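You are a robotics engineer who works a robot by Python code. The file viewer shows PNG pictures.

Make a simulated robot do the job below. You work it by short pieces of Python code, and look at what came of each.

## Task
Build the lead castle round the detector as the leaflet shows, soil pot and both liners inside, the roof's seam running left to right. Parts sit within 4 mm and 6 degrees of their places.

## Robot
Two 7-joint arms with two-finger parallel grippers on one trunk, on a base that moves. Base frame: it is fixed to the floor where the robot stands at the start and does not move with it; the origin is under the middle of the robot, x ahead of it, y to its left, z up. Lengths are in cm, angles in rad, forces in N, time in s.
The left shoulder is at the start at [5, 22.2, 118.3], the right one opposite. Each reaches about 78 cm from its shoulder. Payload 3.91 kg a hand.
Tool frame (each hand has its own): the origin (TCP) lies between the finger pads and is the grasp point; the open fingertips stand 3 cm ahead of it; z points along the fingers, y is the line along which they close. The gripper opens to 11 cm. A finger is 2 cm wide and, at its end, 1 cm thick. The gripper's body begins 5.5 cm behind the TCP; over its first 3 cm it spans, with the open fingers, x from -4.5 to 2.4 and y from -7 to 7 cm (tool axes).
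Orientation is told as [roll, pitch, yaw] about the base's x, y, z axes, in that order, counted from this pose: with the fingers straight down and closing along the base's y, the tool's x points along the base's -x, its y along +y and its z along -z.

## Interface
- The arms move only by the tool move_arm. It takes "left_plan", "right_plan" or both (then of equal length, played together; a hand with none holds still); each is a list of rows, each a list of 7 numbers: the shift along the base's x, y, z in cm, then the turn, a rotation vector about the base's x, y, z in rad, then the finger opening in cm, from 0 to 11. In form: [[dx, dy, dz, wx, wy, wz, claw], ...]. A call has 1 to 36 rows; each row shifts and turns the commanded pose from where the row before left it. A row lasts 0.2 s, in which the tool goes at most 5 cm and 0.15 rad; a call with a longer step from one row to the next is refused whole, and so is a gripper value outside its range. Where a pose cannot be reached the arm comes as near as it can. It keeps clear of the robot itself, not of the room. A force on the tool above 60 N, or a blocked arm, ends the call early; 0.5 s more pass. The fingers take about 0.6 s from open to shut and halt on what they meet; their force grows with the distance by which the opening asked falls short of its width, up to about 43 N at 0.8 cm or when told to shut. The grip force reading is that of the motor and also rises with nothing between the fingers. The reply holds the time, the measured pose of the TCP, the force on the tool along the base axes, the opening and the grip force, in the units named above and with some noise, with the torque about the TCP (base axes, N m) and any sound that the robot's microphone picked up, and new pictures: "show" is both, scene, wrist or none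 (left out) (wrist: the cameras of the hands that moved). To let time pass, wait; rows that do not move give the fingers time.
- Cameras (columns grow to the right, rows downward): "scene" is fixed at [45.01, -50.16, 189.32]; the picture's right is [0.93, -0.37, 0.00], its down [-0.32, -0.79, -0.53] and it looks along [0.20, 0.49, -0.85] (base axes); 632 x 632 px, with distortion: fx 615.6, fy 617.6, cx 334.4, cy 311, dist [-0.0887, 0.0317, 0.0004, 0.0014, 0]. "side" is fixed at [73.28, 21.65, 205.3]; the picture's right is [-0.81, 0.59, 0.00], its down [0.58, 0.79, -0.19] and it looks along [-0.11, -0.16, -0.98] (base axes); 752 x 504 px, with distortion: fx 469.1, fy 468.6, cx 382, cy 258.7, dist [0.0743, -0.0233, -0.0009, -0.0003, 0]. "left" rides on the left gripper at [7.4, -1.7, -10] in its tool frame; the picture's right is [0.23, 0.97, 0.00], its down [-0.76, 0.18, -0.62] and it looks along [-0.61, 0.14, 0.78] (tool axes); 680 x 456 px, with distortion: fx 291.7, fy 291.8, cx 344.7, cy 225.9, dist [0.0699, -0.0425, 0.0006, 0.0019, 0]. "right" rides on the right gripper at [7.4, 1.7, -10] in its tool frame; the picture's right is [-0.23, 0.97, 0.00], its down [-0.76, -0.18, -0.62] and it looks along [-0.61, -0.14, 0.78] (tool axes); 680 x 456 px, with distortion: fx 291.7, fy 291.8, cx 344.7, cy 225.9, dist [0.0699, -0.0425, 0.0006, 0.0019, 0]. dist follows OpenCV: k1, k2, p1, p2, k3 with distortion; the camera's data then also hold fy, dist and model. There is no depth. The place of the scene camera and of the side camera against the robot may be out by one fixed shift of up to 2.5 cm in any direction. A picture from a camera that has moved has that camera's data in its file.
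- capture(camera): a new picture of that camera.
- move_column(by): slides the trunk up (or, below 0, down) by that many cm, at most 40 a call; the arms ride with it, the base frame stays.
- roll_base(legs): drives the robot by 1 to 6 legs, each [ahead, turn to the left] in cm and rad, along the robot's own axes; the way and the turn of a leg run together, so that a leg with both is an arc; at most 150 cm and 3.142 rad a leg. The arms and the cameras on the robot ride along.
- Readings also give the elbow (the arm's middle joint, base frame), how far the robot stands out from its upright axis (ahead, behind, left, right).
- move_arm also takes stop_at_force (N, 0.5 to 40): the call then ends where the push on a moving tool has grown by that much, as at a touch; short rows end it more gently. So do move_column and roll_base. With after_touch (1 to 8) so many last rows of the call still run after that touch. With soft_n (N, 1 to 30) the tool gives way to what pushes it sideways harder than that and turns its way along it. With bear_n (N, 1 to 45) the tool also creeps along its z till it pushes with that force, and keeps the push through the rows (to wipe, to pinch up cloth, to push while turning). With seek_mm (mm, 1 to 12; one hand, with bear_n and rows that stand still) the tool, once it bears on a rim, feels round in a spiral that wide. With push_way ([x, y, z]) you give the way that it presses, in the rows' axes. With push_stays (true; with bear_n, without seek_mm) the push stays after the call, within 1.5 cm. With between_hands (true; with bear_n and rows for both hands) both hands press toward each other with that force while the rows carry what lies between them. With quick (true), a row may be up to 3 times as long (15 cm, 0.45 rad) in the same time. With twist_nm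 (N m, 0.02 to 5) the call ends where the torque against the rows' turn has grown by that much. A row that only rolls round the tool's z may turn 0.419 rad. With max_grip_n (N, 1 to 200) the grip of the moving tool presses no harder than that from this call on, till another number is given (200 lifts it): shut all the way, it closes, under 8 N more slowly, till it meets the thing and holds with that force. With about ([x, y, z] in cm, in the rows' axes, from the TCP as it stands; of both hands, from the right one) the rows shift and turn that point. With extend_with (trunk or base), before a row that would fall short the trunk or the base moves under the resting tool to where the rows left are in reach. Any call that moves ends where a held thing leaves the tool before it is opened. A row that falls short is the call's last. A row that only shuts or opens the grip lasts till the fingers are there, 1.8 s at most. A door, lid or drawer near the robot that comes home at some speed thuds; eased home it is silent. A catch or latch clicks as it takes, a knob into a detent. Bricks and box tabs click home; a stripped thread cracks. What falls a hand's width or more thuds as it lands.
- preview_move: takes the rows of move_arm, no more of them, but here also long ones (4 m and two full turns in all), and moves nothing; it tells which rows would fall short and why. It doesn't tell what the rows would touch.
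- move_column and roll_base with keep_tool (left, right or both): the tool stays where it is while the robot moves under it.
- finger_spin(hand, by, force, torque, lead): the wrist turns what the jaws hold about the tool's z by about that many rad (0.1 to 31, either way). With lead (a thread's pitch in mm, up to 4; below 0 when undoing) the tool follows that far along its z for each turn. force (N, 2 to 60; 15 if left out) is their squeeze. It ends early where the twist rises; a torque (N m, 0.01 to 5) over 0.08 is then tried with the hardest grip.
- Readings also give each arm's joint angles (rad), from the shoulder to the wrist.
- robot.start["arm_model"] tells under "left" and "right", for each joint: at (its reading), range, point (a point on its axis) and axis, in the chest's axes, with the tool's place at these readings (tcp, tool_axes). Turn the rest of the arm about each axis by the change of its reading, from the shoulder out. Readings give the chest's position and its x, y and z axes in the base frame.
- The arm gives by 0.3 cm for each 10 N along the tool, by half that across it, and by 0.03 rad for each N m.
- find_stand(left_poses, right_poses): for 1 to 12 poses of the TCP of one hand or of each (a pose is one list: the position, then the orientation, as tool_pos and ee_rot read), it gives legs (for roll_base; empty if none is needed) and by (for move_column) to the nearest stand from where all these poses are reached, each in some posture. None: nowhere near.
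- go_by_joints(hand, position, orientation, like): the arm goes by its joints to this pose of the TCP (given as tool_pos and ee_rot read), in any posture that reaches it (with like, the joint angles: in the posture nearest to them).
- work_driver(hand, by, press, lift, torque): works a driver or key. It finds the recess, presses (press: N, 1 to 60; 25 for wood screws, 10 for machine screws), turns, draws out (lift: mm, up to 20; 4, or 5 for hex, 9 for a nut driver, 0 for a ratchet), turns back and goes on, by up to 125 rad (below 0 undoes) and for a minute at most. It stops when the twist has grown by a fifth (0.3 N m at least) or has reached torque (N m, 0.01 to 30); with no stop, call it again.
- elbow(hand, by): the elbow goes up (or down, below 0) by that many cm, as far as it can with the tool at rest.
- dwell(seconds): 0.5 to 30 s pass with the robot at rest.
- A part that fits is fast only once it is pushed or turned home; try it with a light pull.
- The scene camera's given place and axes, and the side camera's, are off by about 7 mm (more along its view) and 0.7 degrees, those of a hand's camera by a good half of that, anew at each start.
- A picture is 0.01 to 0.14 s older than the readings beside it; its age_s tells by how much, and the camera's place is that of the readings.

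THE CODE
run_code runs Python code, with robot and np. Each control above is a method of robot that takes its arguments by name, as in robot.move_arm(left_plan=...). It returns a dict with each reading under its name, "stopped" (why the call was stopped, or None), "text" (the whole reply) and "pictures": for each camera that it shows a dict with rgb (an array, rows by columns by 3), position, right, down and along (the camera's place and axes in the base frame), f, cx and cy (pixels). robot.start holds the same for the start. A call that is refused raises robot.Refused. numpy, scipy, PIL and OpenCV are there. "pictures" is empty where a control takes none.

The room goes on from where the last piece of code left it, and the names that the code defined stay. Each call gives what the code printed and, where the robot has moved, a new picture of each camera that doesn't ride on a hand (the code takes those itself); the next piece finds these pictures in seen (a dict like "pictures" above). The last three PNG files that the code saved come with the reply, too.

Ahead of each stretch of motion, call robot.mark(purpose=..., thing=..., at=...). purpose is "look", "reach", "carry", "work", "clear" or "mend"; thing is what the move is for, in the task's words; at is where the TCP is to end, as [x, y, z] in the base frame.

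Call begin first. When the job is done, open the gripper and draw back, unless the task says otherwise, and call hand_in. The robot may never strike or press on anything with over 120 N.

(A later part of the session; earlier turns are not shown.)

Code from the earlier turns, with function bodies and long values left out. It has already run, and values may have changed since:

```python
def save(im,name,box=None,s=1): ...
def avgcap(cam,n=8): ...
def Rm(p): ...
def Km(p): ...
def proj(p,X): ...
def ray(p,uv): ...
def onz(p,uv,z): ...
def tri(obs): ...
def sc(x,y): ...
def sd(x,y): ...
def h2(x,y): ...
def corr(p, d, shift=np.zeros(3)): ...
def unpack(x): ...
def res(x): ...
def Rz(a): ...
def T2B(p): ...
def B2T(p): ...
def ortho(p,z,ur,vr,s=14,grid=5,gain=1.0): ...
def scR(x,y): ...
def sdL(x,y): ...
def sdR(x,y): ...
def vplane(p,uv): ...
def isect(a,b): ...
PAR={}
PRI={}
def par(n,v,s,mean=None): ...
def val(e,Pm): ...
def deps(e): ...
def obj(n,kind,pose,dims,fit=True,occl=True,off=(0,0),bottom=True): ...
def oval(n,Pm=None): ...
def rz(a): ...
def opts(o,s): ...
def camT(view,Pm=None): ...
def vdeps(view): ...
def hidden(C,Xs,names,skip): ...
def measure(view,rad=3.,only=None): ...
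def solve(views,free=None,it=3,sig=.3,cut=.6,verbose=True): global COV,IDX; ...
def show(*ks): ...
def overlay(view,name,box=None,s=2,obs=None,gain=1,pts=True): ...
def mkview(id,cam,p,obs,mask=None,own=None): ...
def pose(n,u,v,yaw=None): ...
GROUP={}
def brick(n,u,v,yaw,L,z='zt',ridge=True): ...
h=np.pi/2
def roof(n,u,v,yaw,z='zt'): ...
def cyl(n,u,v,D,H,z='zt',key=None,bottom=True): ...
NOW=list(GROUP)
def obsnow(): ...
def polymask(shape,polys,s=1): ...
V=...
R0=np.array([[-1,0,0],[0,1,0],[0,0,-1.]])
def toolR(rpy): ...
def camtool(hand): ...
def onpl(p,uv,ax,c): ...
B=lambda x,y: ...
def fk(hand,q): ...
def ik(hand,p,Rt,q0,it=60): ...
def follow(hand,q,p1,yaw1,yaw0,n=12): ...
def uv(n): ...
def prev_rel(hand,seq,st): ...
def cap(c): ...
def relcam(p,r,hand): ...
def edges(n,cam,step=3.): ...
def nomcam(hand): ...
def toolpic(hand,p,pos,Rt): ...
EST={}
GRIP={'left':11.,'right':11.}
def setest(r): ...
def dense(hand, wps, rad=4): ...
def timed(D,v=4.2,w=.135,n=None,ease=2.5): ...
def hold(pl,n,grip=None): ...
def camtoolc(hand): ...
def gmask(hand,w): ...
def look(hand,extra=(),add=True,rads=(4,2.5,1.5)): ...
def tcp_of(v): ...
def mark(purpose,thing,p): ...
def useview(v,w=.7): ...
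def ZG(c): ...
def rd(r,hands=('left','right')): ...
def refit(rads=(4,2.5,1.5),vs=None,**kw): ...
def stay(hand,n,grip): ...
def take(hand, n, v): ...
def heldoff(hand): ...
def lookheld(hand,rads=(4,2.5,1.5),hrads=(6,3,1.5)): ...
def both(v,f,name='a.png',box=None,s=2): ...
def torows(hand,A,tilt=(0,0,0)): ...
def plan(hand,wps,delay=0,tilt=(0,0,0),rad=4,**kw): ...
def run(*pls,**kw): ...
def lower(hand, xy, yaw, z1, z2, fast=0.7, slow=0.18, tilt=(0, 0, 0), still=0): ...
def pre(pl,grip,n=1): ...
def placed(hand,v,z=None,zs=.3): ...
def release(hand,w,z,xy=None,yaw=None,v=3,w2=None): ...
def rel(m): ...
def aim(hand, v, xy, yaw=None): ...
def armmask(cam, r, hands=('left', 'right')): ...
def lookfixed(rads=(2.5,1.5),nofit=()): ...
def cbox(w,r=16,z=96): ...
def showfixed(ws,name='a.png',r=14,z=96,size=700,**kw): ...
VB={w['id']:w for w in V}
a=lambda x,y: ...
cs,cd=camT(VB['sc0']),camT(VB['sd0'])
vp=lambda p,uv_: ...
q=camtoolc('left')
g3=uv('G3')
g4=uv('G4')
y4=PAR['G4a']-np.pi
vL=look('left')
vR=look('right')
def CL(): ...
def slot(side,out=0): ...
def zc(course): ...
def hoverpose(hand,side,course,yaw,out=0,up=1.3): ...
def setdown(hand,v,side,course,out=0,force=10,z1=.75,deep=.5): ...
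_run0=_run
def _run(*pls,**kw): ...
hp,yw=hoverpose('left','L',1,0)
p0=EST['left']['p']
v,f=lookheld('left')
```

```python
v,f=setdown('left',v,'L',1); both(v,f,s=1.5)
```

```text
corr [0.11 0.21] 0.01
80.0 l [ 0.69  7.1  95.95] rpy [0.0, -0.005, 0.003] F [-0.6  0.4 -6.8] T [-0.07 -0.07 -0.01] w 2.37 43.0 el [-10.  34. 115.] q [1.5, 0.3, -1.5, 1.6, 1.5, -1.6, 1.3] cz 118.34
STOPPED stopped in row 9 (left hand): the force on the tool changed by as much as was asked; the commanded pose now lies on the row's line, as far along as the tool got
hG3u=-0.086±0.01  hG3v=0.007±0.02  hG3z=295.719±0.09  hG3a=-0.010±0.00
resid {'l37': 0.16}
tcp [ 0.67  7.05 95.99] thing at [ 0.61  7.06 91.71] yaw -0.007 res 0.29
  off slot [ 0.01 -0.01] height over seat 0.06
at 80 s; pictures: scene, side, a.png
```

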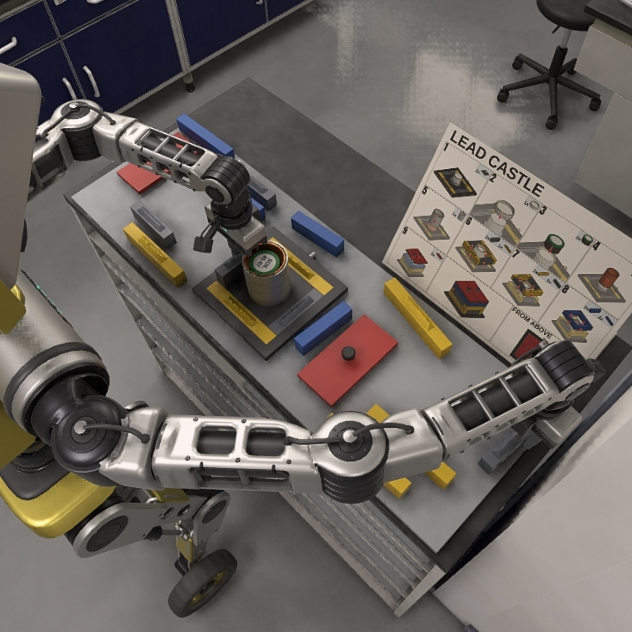

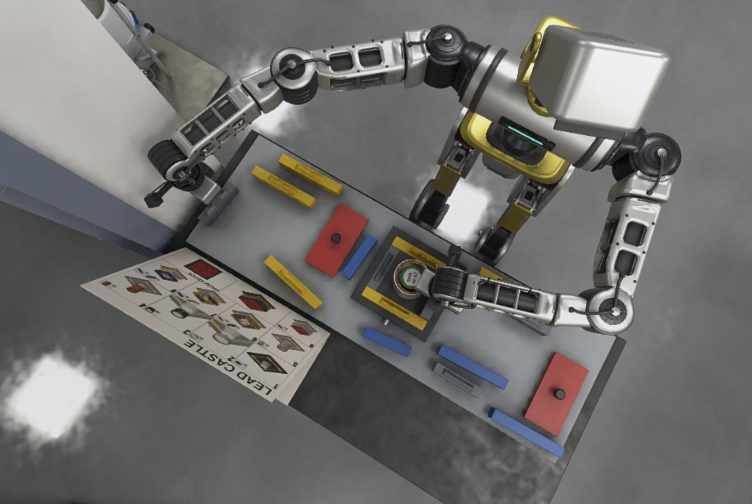

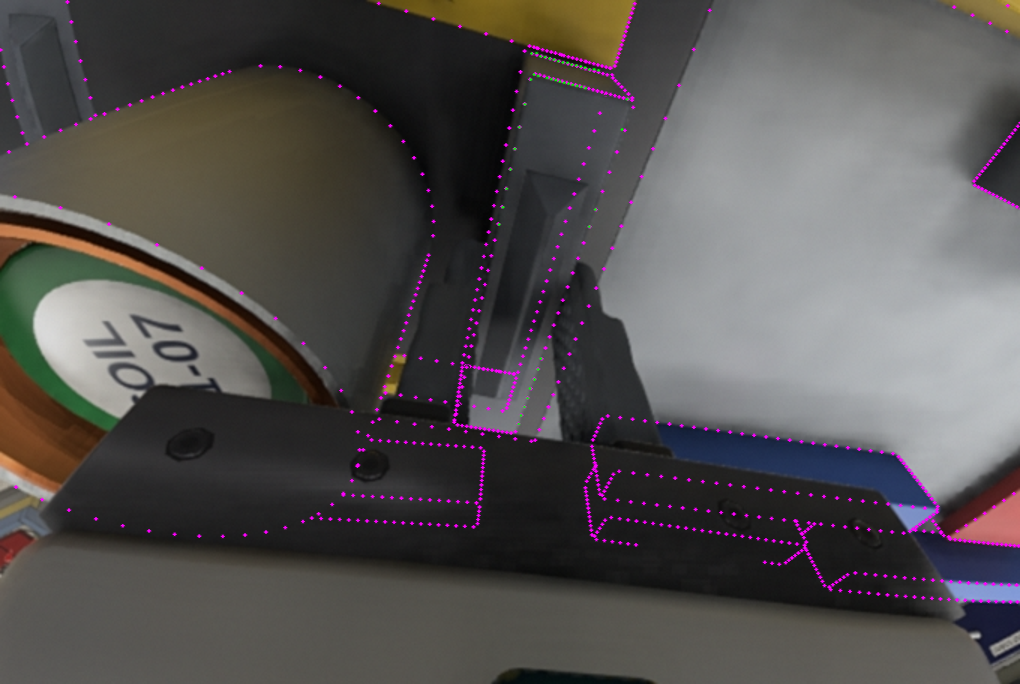

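```python
OUT={'L':(0,1),'R':(0,-1),'F':(-1,0),'B':(1,0)}
def letgo(hand,side,w=2.9,rise=3.2,out=2,up=2.5):
    e=EST[hand]; GRIP[hand]=w; p=e['p']; o=np.array(OUT[side])*out
    return pre(plan(hand,[(*p[:2],p[2]+rise+1,e['yaw'],w,1),(*(p[:2]+o),p[2]+rise+up,e['yaw'],w)],v=2),w)
def down(hand,n,c,w,yaw0,**kw):
    g=uv(n); yw=yaw0+((PAR[n+'a']-yaw0+h)%np.pi-h); e=EST[hand]
    return plan(hand,[(*g,min(e['p'][2]-.5,ZG(4.4)),yw,w,1),(*g,ZG(c),yw,w)],v=1.3,**kw)
def reach(hand,n,c,w,yaw0,zt=101,via=(),**kw):
    g=uv(n); yw=yaw0+((PAR[n+'a']-yaw0+h)%np.pi-h)
    return plan(hand,list(via)+[(*g,zt,yw,w,3),(*g,ZG(c),yw,w)],**{'v':3.6,'ease':4,**kw})
def seat(hand,v,course): 
    useview(v); return placed(hand,v,z=zc(course),zs=.05)
seat('left',v,1)
mark('clear','short grey brick',EST['left']['p']+[0,2,5.7])
r=run(letgo('left','L'),down('right','G4',1.6,3.6,-np.pi))
vL=look('left'); vR=look('right'); refit(vs=[vL,vR]); rel('pG3'); rel('psn'); useview(vL); useview(vR)
take('right','G4',vR); overlay(vL,'a.png',s=1.3); overlay(vR,'b.png',s=1.0)
```

```text
81.8 l [  0.64   9.12 101.85] rpy [0.0, -0.005, 0.003] F [ 0.7 -0.4 -0.1] T [ 0.03 -0.01 -0.02] w 2.91 0.1 el [-10.  36. 118.] q [1.5, 0.3, -1.5, 1.6, 1.5, -1.7, 1.3] cz 118.35
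81.8 r [  7.73 -50.63  94.57] rpy [0.002, 0.002, -3.241] F [ 1.2 -0.2 -0.9] T [-0.01 -0.03 -0.02] w 3.69 0.1 el [-18. -39. 117.] q [1.5, 0.9, -1.8, 0.6, -1.4, 1.4, -0.2] cz 118.35
resid {'l38': 0.27, 'r39': 0.31}
pG3 du -0.00 dv 7.26 z-zp 0.07 a -0.001
psn du 0.05 dv 0.05 z-zp 0.10 a -1.571
in hand [ 0.07 -0.02 -4.3 ] 0.003
at 82 s; pictures: scene, side, a.png, b.png
```

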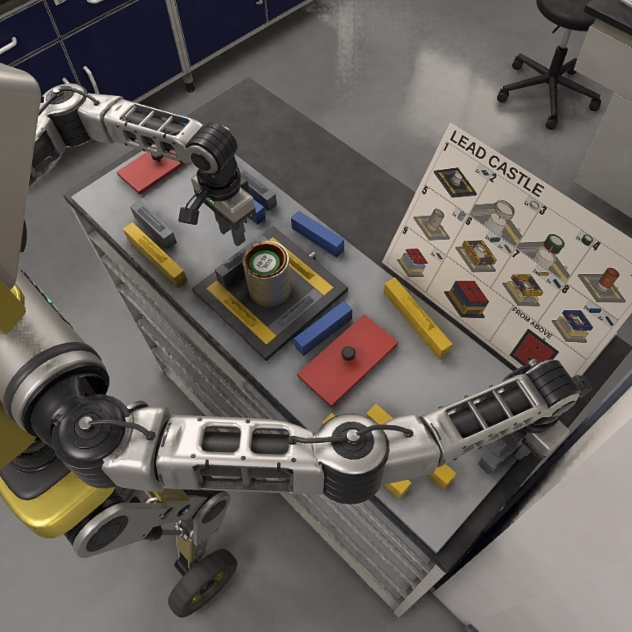

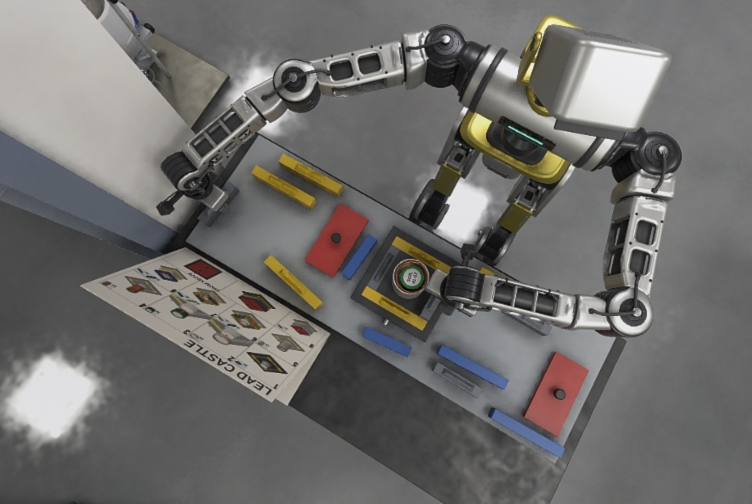

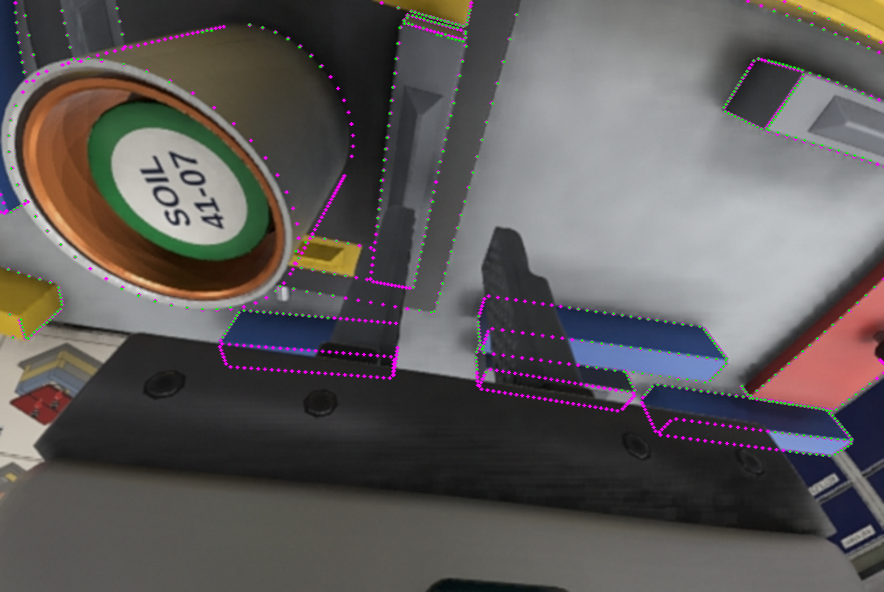

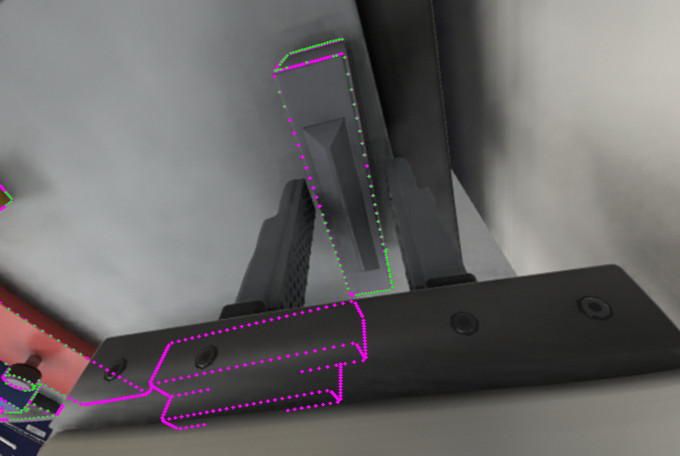

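```python
import time; t0=time.time()
def hoverat(hand,n,w,yaw0,z=99.5,via=(),**kw):
    g=uv(n); yw=yaw0+((PAR[n+'a']-yaw0+h)%np.pi-h)
    return plan(hand,list(via)+[(*g,z+3,yw,w,3),(*g,z,yw,w)],**{'v':3.6,'ease':3,**kw})
r=run(stay('right',1,0),max_grip_n=200)
hp,yw=hoverpose('right','R',1,-np.pi,out=.1); mark('carry','short grey brick, first course right',hp-[0,0,1.3]); p0=EST['right']['p']
r=run(plan('right',[(p0[0]-.3,p0[1]+.3,101.3,EST['right']['yaw'],0,3),(hp[0],hp[1]-4,101,yw,0,3),(*hp[:2],99,yw,0,1.5),(*hp,yw,0)],v=3.4,ease=4),
      hoverat('left','Y1',3.2,-h,via=[(-3,15,103,-.6,3.2)]))
print('aimed',hp); vL=look('left'); refit(vs=[vL]); useview(vL); v,f=lookheld('right'); print('slot',slot('R')); both(v,f,s=1.3); print(time.time()-t0)
```

```text
82.3 r [  7.74 -50.6   94.61] rpy [0.002, 0.0, -3.241] F [ 0.  -0.2 -0.1] T [0.01 0.02 0.01] w 2.43 43.4 el [-18. -39. 117.] q [1.5, 0.9, -1.8, 0.6, -1.4, 1.4, -0.2] cz 118.35
87.2 r [ 0.51 -7.74 97.18] rpy [0.004, 0.001, -3.142] F [  0.1   0.1 -10.7] T [-0.   -0.01  0.03] w 2.43 42.9 el [-13. -33. 121.] q [1.7, 0.6, -1.8, 1.8, -1.5, 1.4, 1.1] cz 118.33
87.2 l [-10.12  21.6   99.34] rpy [-0.003, 0.0, -1.558] F [ 1.  -0.9 -0.2] T [ 0.    0.01 -0.02] w 3.09 0.1 el [-18.  49. 116.] q [1.5, 0.9, -1.4, 2.2, 1.5, -1.6, -0.2] cz 118.33
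aimed [ 0.67 -7.54 97.2 ]
resid {'l40': 0.27}
hG4u=0.027±0.01  hG4v=0.090±0.01  hG4z=295.986±0.06  hG4a=0.002±0.00
resid {'r41': 0.32}
tcp [ 0.69 -7.71 97.25] thing at [ 0.66 -7.81 93.24] yaw 3.143 res 0.22
slot (array([ 0.61, -7.44]), np.float64(0.0005805343199239215))
21.451666116714478
at 87 s; pictures: scene, side, a.png
```

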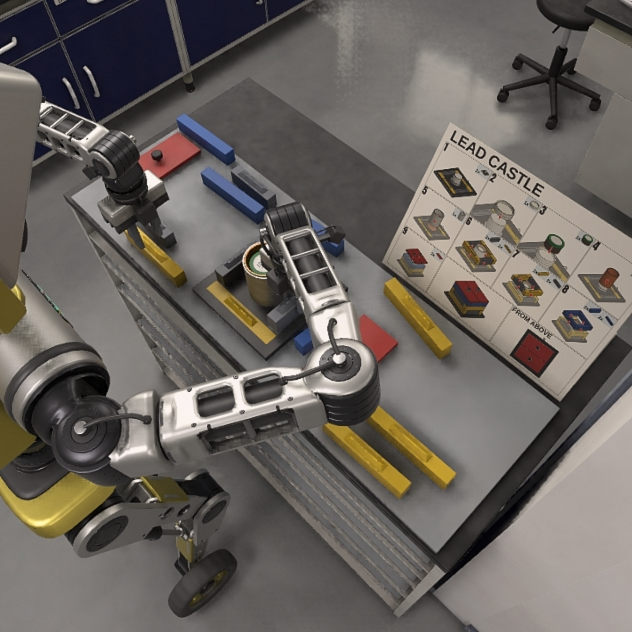

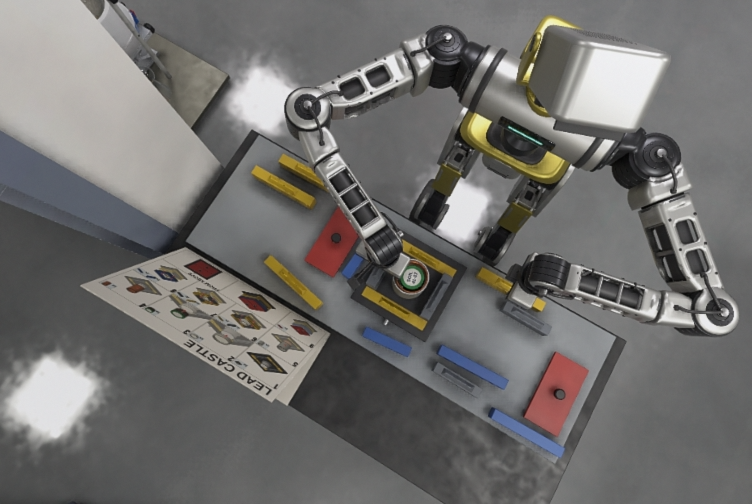

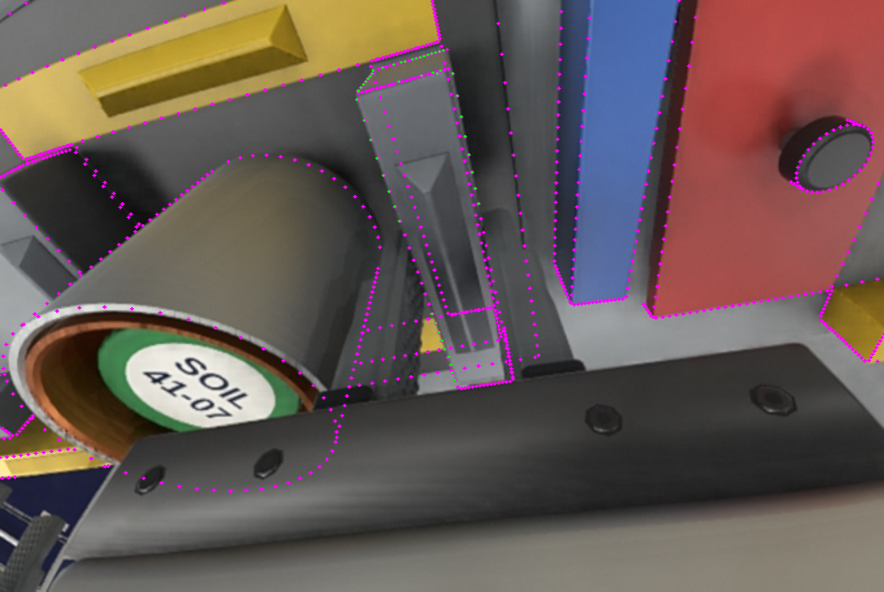

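```python
I1=overlay(f,None,(255,20,415,310),4,gain=1.5)
PAR['hG4v']=0;PAR['hG4z']=295.7;PAR['hG4u']=.07;PAR['hG4a']=0
I2=overlay(f,None,(255,20,415,310),4,gain=1.5,pts=False)
save(np.hstack([I1,I2]),'a.png'); print(tcp_of(vR)[0])
```

```text
[  7.73 -50.63  94.58]
at 87 s; pictures: a.png
```

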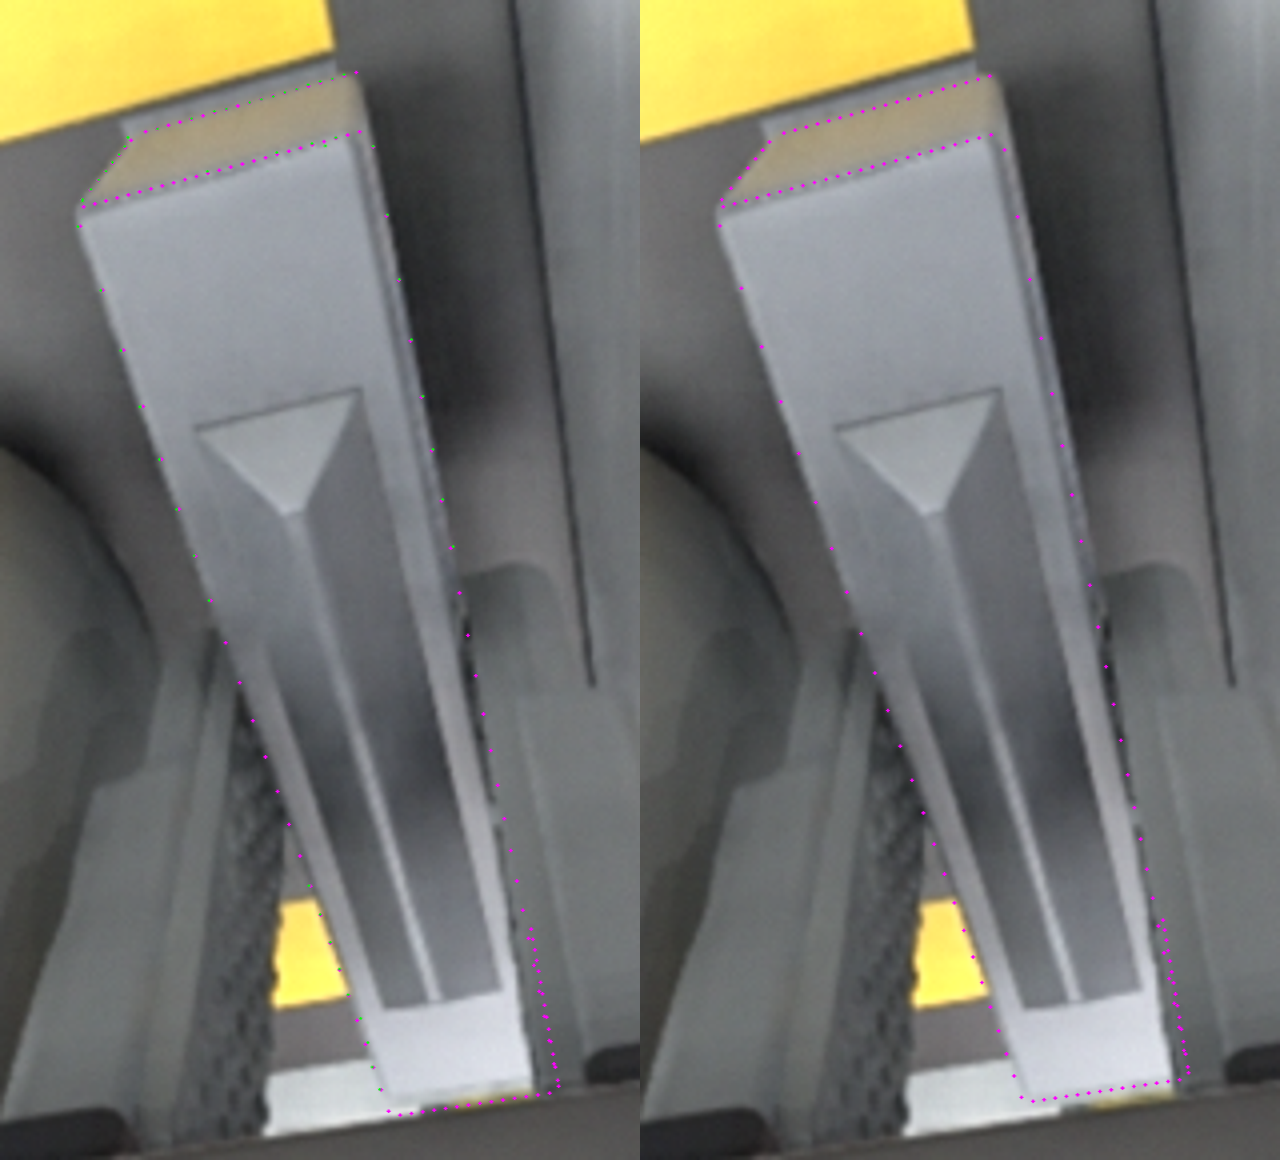

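```python
_take=take
def take(hand,n,v):
    _take(hand,n,v); k='h'+n
    PRI[k+'v']=(0,.012); PRI[k+'z']=(PAR[k+'z'],.012); PRI[k+'a']=(0,.002)
PRI['hG4v']=(0,.012);PRI['hG4z']=(295.72,.012);PRI['hG4a']=(0,.002)
measure(f,2); solve([f],free=lambda s:s.startswith('hG4'),verbose=False); show('hG4u','hG4v','hG4z')
v,f=setdown('right',v,'R',1); both(v,f,s=1.3)
```

```text
hG4u=0.067±0.01  hG4v=0.004±0.01  hG4z=295.714±0.01
corr [-0.01  0.29] 0.0
89.7 r [ 0.6 -7.3 96. ] rpy [0.006, 0.003, -3.144] F [ 0.6 -2.5 -7.9] T [-0.08  0.    0.  ] w 2.43 43.5 el [-13. -32. 120.] q [1.6, 0.6, -1.8, 1.8, -1.5, 1.4, 1.1] cz 118.32
STOPPED stopped in row 10 (right hand): the force on the tool changed by as much as was asked; the commanded pose now lies on the row's line, as far along as the tool got
hG4u=0.057±0.01  hG4v=0.007±0.01  hG4z=295.700±0.01  hG4a=0.001±0.00
resid {'r42': 0.28}
tcp [ 0.69 -7.34 96.08] thing at [ 0.65 -7.36 91.78] yaw 3.141 res 0.37
  off slot [0.05 0.06] height over seat 0.20
at 90 s; pictures: scene, side, a.png
```

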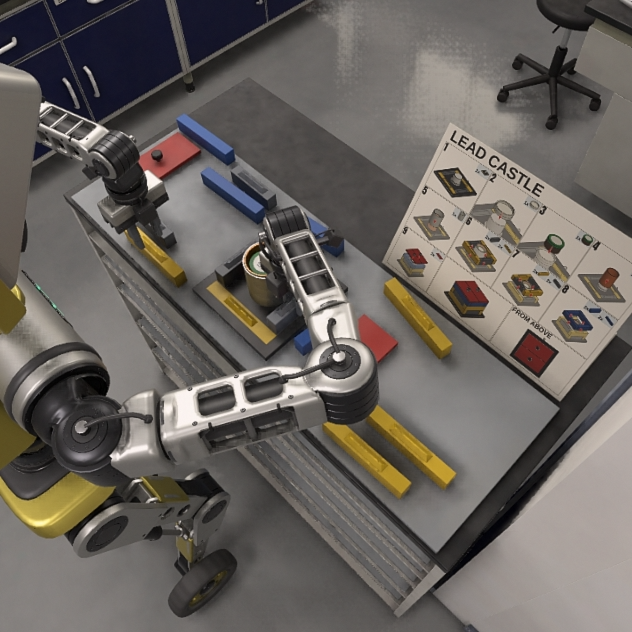

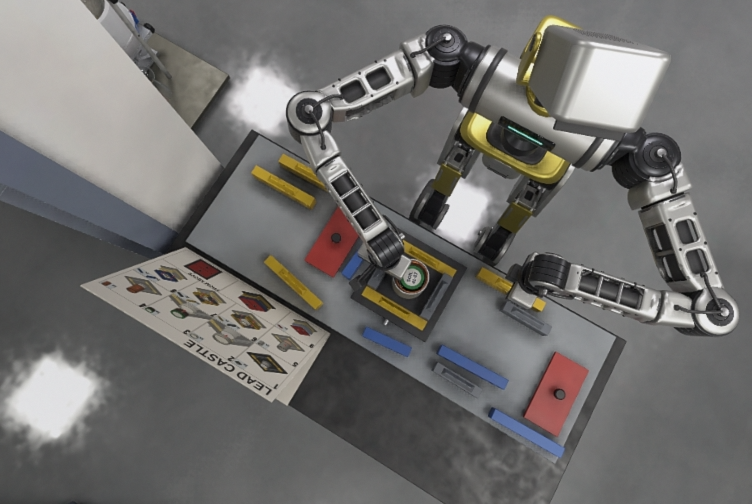

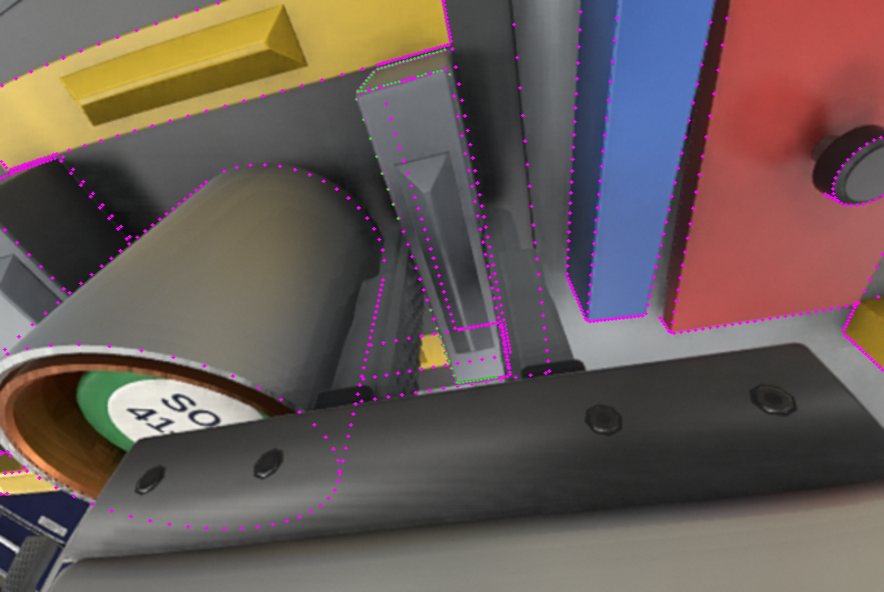

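```python
seat('right',v,1)
mark('clear','short grey brick',EST['right']['p']+[0,-2,5.7])
r=run(letgo('right','R'),down('left','Y1',1.6,3.2,-h))
vL=look('left'); vR=look('right'); refit(vs=[vL,vR]); rel('pG3'); rel('pG4'); rel('psn'); useview(vL); useview(vR)
show('zt','zp','ftip','Pu','Pv','W','H','Ls','Ll','ML','MW')
take('left','Y1',vL); overlay(vL,'a.png',s=1.0); overlay(vR,'b.png',s=1.3)
```

```text
92.2 r [  0.68  -9.32 101.64] rpy [-0.005, 0.0, -3.134] F [-0.8  0.1 -0.6] T [ 0.01 -0.01 -0.05] w 2.9 0.0 el [-14. -34. 122.] q [1.7, 0.7, -1.7, 1.8, -1.4, 1.5, 1.1] cz 118.33
92.2 l [-10.28  21.64  94.52] rpy [-0.001, 0.0, -1.566] F [ 0.5  0.6 -0.5] T [ 0.01 -0.04  0.01] w 3.09 0.0 el [-18.  49. 114.] q [1.4, 0.9, -1.5, 2.2, 1.4, -1.6, -0.2] cz 118.33
resid {'l43': 0.2, 'r44': 0.33}
pG3 du 0.02 dv 7.25 z-zp 0.10 a 0.000
pG4 du 0.01 dv -7.20 z-zp 0.06 a 3.147
psn du 0.03 dv 0.05 z-zp 0.09 a -1.571
zt=90.230±0.03  zp=91.563±0.03  ftip=2.776±0.04  Pu=0.593±0.01  Pv=-0.171±0.01  W=2.368±0.00  H=3.401±0.00  Ls=11.699±0.01  Ll=16.884±0.01  ML=17.011±0.01  MW=2.513±0.00
in hand [ 0.   -0.01 -4.4 ] 0.002
at 92 s; pictures: scene, side, a.png, b.png
```

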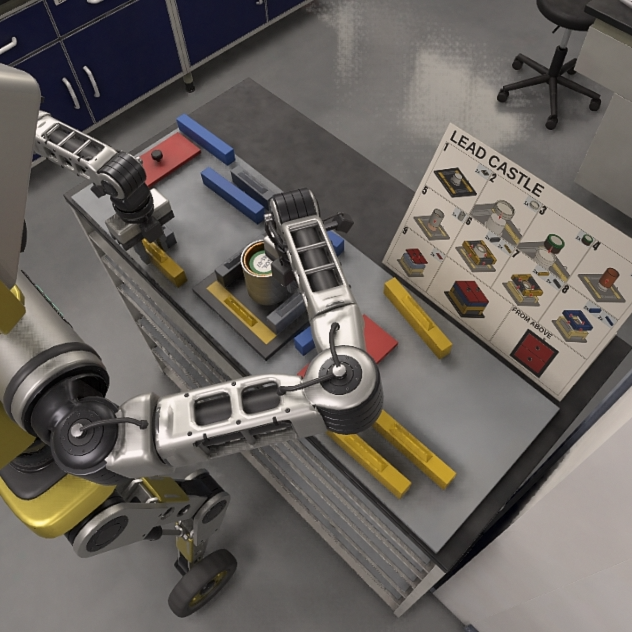

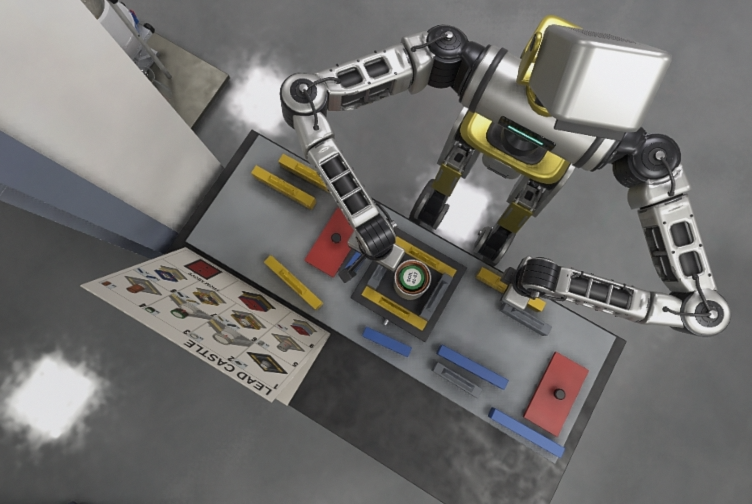

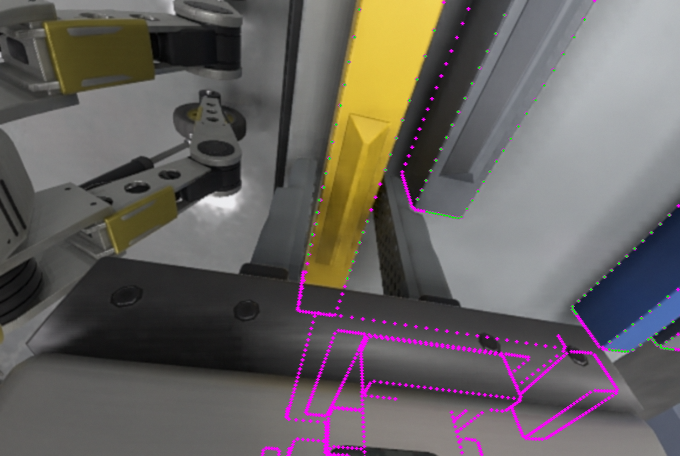

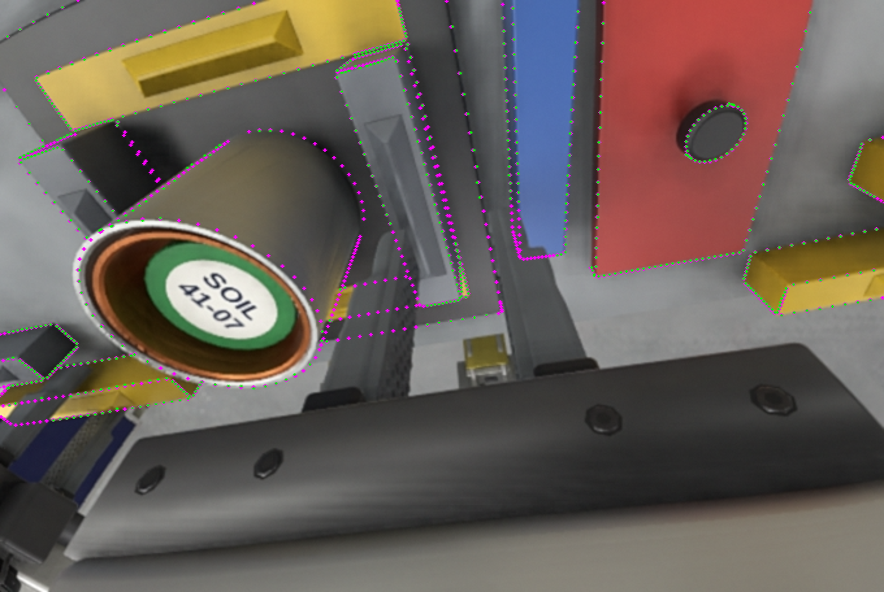

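```python
PRI['hY1u']=(PAR['hY1u'],.02)
r=run(stay('left',1,0),max_grip_n=200)
hp,yw=hoverpose('left','F',1,-h,out=.15,up=PAR['H']+.6); mark('carry','long yellow brick, first course front',hp-[0,0,4]); p0=EST['left']['p']
r=run(plan('left',[(*p0[:2],101.8,EST['left']['yaw'],0,3),(hp[0]-2,hp[1]+1.5,101.8,yw,0,3),(*hp[:2],101.3,yw,0,1),(*hp,yw,0)],v=3,ease=4),
      hoverat('right','Y4',3.6,-h,via=[(4,-16,103,-2.6,3.6)]))
print('aimed',hp); vR=look('right'); refit(vs=[vR]); useview(vR); v,f=lookheld('left'); print('slot',slot('F')); both(v,f,s=1.5)
```

```text
92.8 l [-10.3   21.64  94.52] rpy [-0.001, 0.0, -1.566] F [-0.7  0.4  0.1] T [ 0.    0.03 -0.03] w 2.42 42.9 el [-18.  49. 114.] q [1.4, 0.9, -1.5, 2.2, 1.4, -1.6, -0.2] cz 118.4
96.8 l [ -6.62  -0.18 100.07] rpy [-0.003, 0.002, -1.566] F [  0.4   0.9 -16.1] T [-0.01  0.    0.01] w 2.43 42.6 el [ -9.  28. 117.] q [1.5, 0.1, -1.5, 1.7, 1.5, -1.7, 0.0] cz 118.46
96.8 r [ 14.81 -24.12  99.47] rpy [-0.009, -0.002, -1.775] F [0.  0.1 0.1] T [-0.02 -0.03  0.02] w 3.63 0.0 el [-13. -32. 120.] q [1.6, 0.6, -1.7, 1.0, -1.5, 1.5, -1.0] cz 118.46
aimed [-6.81 -0.17 99.97]
resid {'r45': 0.26}
hY1u=0.002±0.02  hY1v=-0.024±0.01  hY1z=295.588±0.01  hY1a=0.001±0.00
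resid {'l46': 0.21}
tcp [ -6.62  -0.21 100.11] thing at [-6.65 -0.21 95.69] yaw -1.566 res 0.77
slot (array([-6.66, -0.18]), np.float64(1.5713125692844776))
at 97 s; pictures: scene, side, a.png
```

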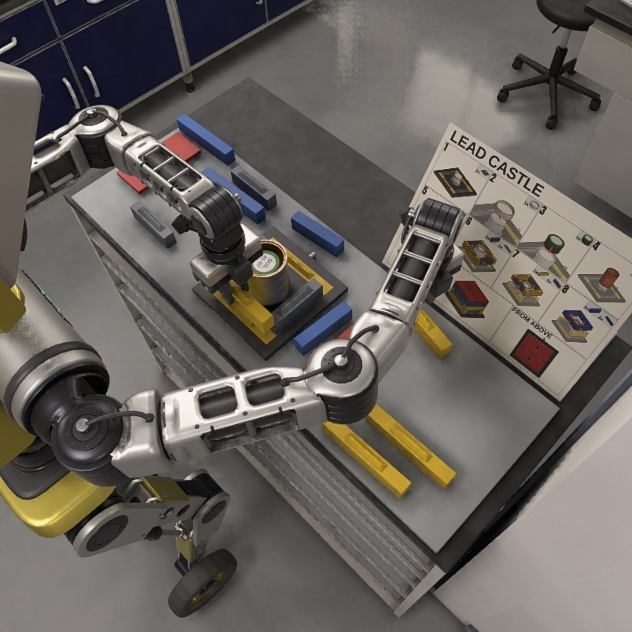

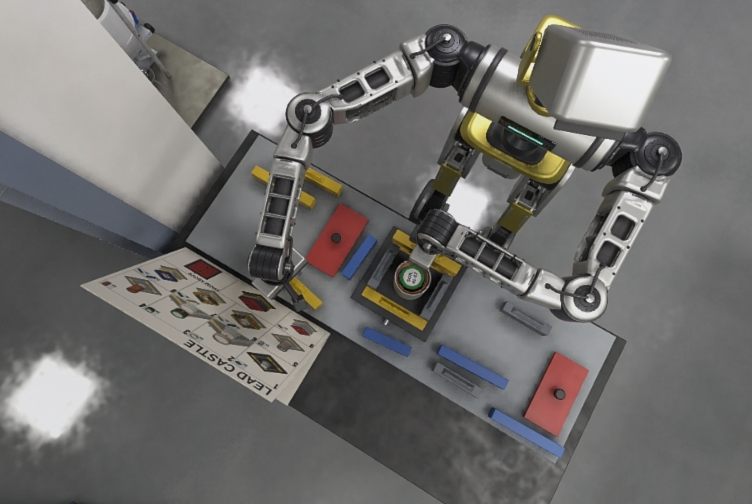

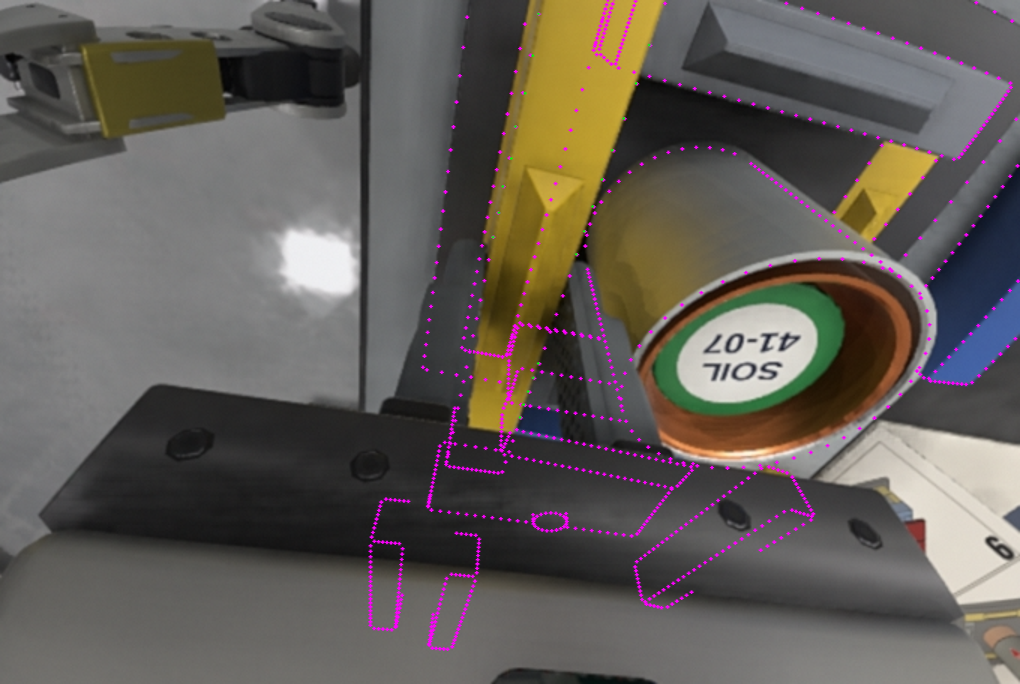

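```python
def setlong(hand,v,side,course,out=.1,force=12,deep=.55,along=0):
    xy,ya=slot(side); xy=xy+along*np.array([np.cos(ya),np.sin(ya)]); c,yw=aim(hand,v,xy,ya); d,_=heldoff(hand); z=zc(course)-d[2]; e=EST[hand]; o=np.array(OUT[side])*out; g=GRIP[hand]
    print('corr',(c-e['p'][:2]).round(2),round(yw-e['yaw'],3))
    a=np.r_[e['p'],e['yaw'],g]; b=np.r_[c+o,z+PAR['H']+.2,yw,g]
    A=[a,a+(b-a)*[.7,.7,.4,.7,0],b,b-[0,0,.25,0,0],b-[0,0,.55,0,0]]
    s=A[-1]; t=np.r_[c+o*.2,z+.7,yw,g]
    for k in np.linspace(0,1,7)[1:]: A.append(s+(t-s)*k)
    for k in range(int(np.ceil((.7+deep)/.18))): A.append(A[-1]-[0,0,.18,0,0])
    A=np.array(A); r=run(dict(hand=hand,A=A,tilt=np.zeros(3),rows=torows(hand,A)),stop_at_force=force)
    v,f=lookheld(hand,hrads=(3,1.5)); p,Rt=tcp_of(v); q=p+Rt@R0.T@heldoff(hand)[0]
    print('  off slot',(q[:2]-slot(side)[0]).round(2),'height over seat %.2f'%(q[2]-zc(course))); return v,f
v,f=setlong('left',v,'F',1); both(v,f,s=1.3)
```

```text
corr [-0.01  0.03] -0.004
100.5 l [-6.77 -0.11 96.46] rpy [-0.001, -0.002, -1.573] F [  1.7  -1.2 -13.6] T [-0.1  -0.12  0.07] w 2.43 43.0 el [ -9.  29. 115.] q [1.4, 0.1, -1.5, 1.7, 1.4, -1.6, -0.0] cz 118.46
STOPPED stopped in row 16 (left hand): the force on the tool changed by as much as was asked; the commanded pose now lies on the row's line, as far along as the tool got
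hY1u=0.003±0.02  hY1v=-0.018±0.01  hY1z=295.588±0.01  hY1a=-0.000±0.00
resid {'l47': 0.31}
tcp [-6.68 -0.15 96.39] thing at [-6.71 -0.16 91.97] yaw -1.573 res 0.88
  off slot [-0.05  0.02] height over seat 0.41
at 101 s; pictures: scene, side, a.png
```

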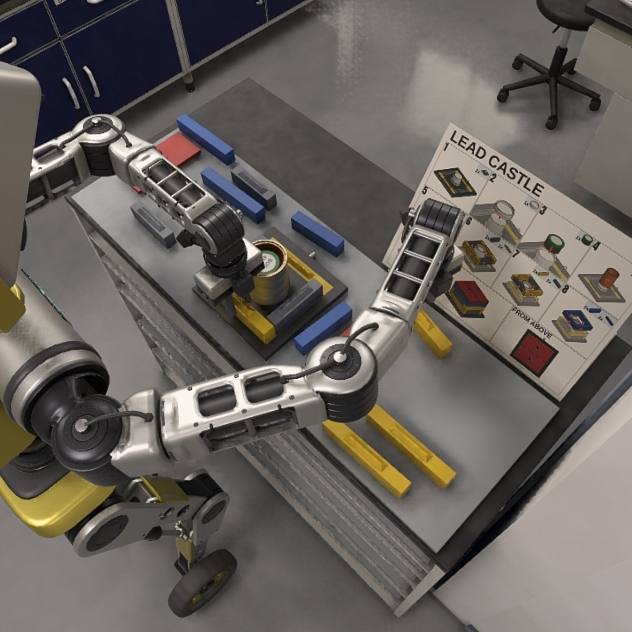

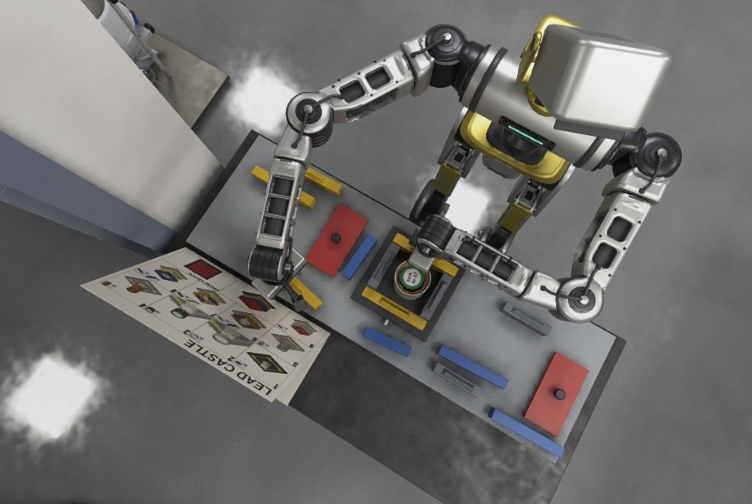

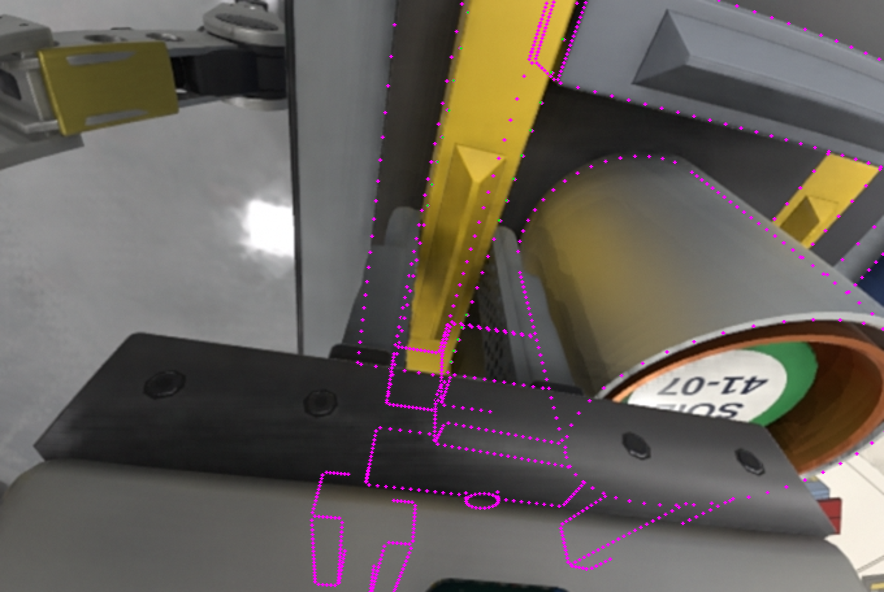

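```python
VB={w['id']:w for w in V}
save(np.hstack([VB[k]['p']['rgb'][80:300,295:425] for k in('l43','l46','l47')]),'a.png',s=4)
p,Rt=tcp_of(v); q=p+Rt@R0.T@heldoff('left')[0]
par('tu',q[0],.5);par('tv',q[1],.5);par('tz',q[2]-.2,.5);par('ta',h,.05)
obj('t','box',['tu','tv','tz','ta'],['Ll','W','H']); GROUP['t']=['t']; NOW.append('t')
ws=lookfixed(rads=(2.5,2,1.5)); NOW.remove('t'); show('tu','tv','tz','ta','zp'); print(slot('F'))
showfixed(ws,'b.png',r=13,z=95,size=800)
```

```text
resid {'sc48': 0.09, 'si49': 0.2}
tu=-6.692±0.02  tv=-0.185±0.03  tz=91.660±0.06  ta=1.562±0.00  zp=91.562±0.03
(array([-6.66, -0.18]), np.float64(1.5713164830380526))
at 101 s; pictures: a.png, b.png
```

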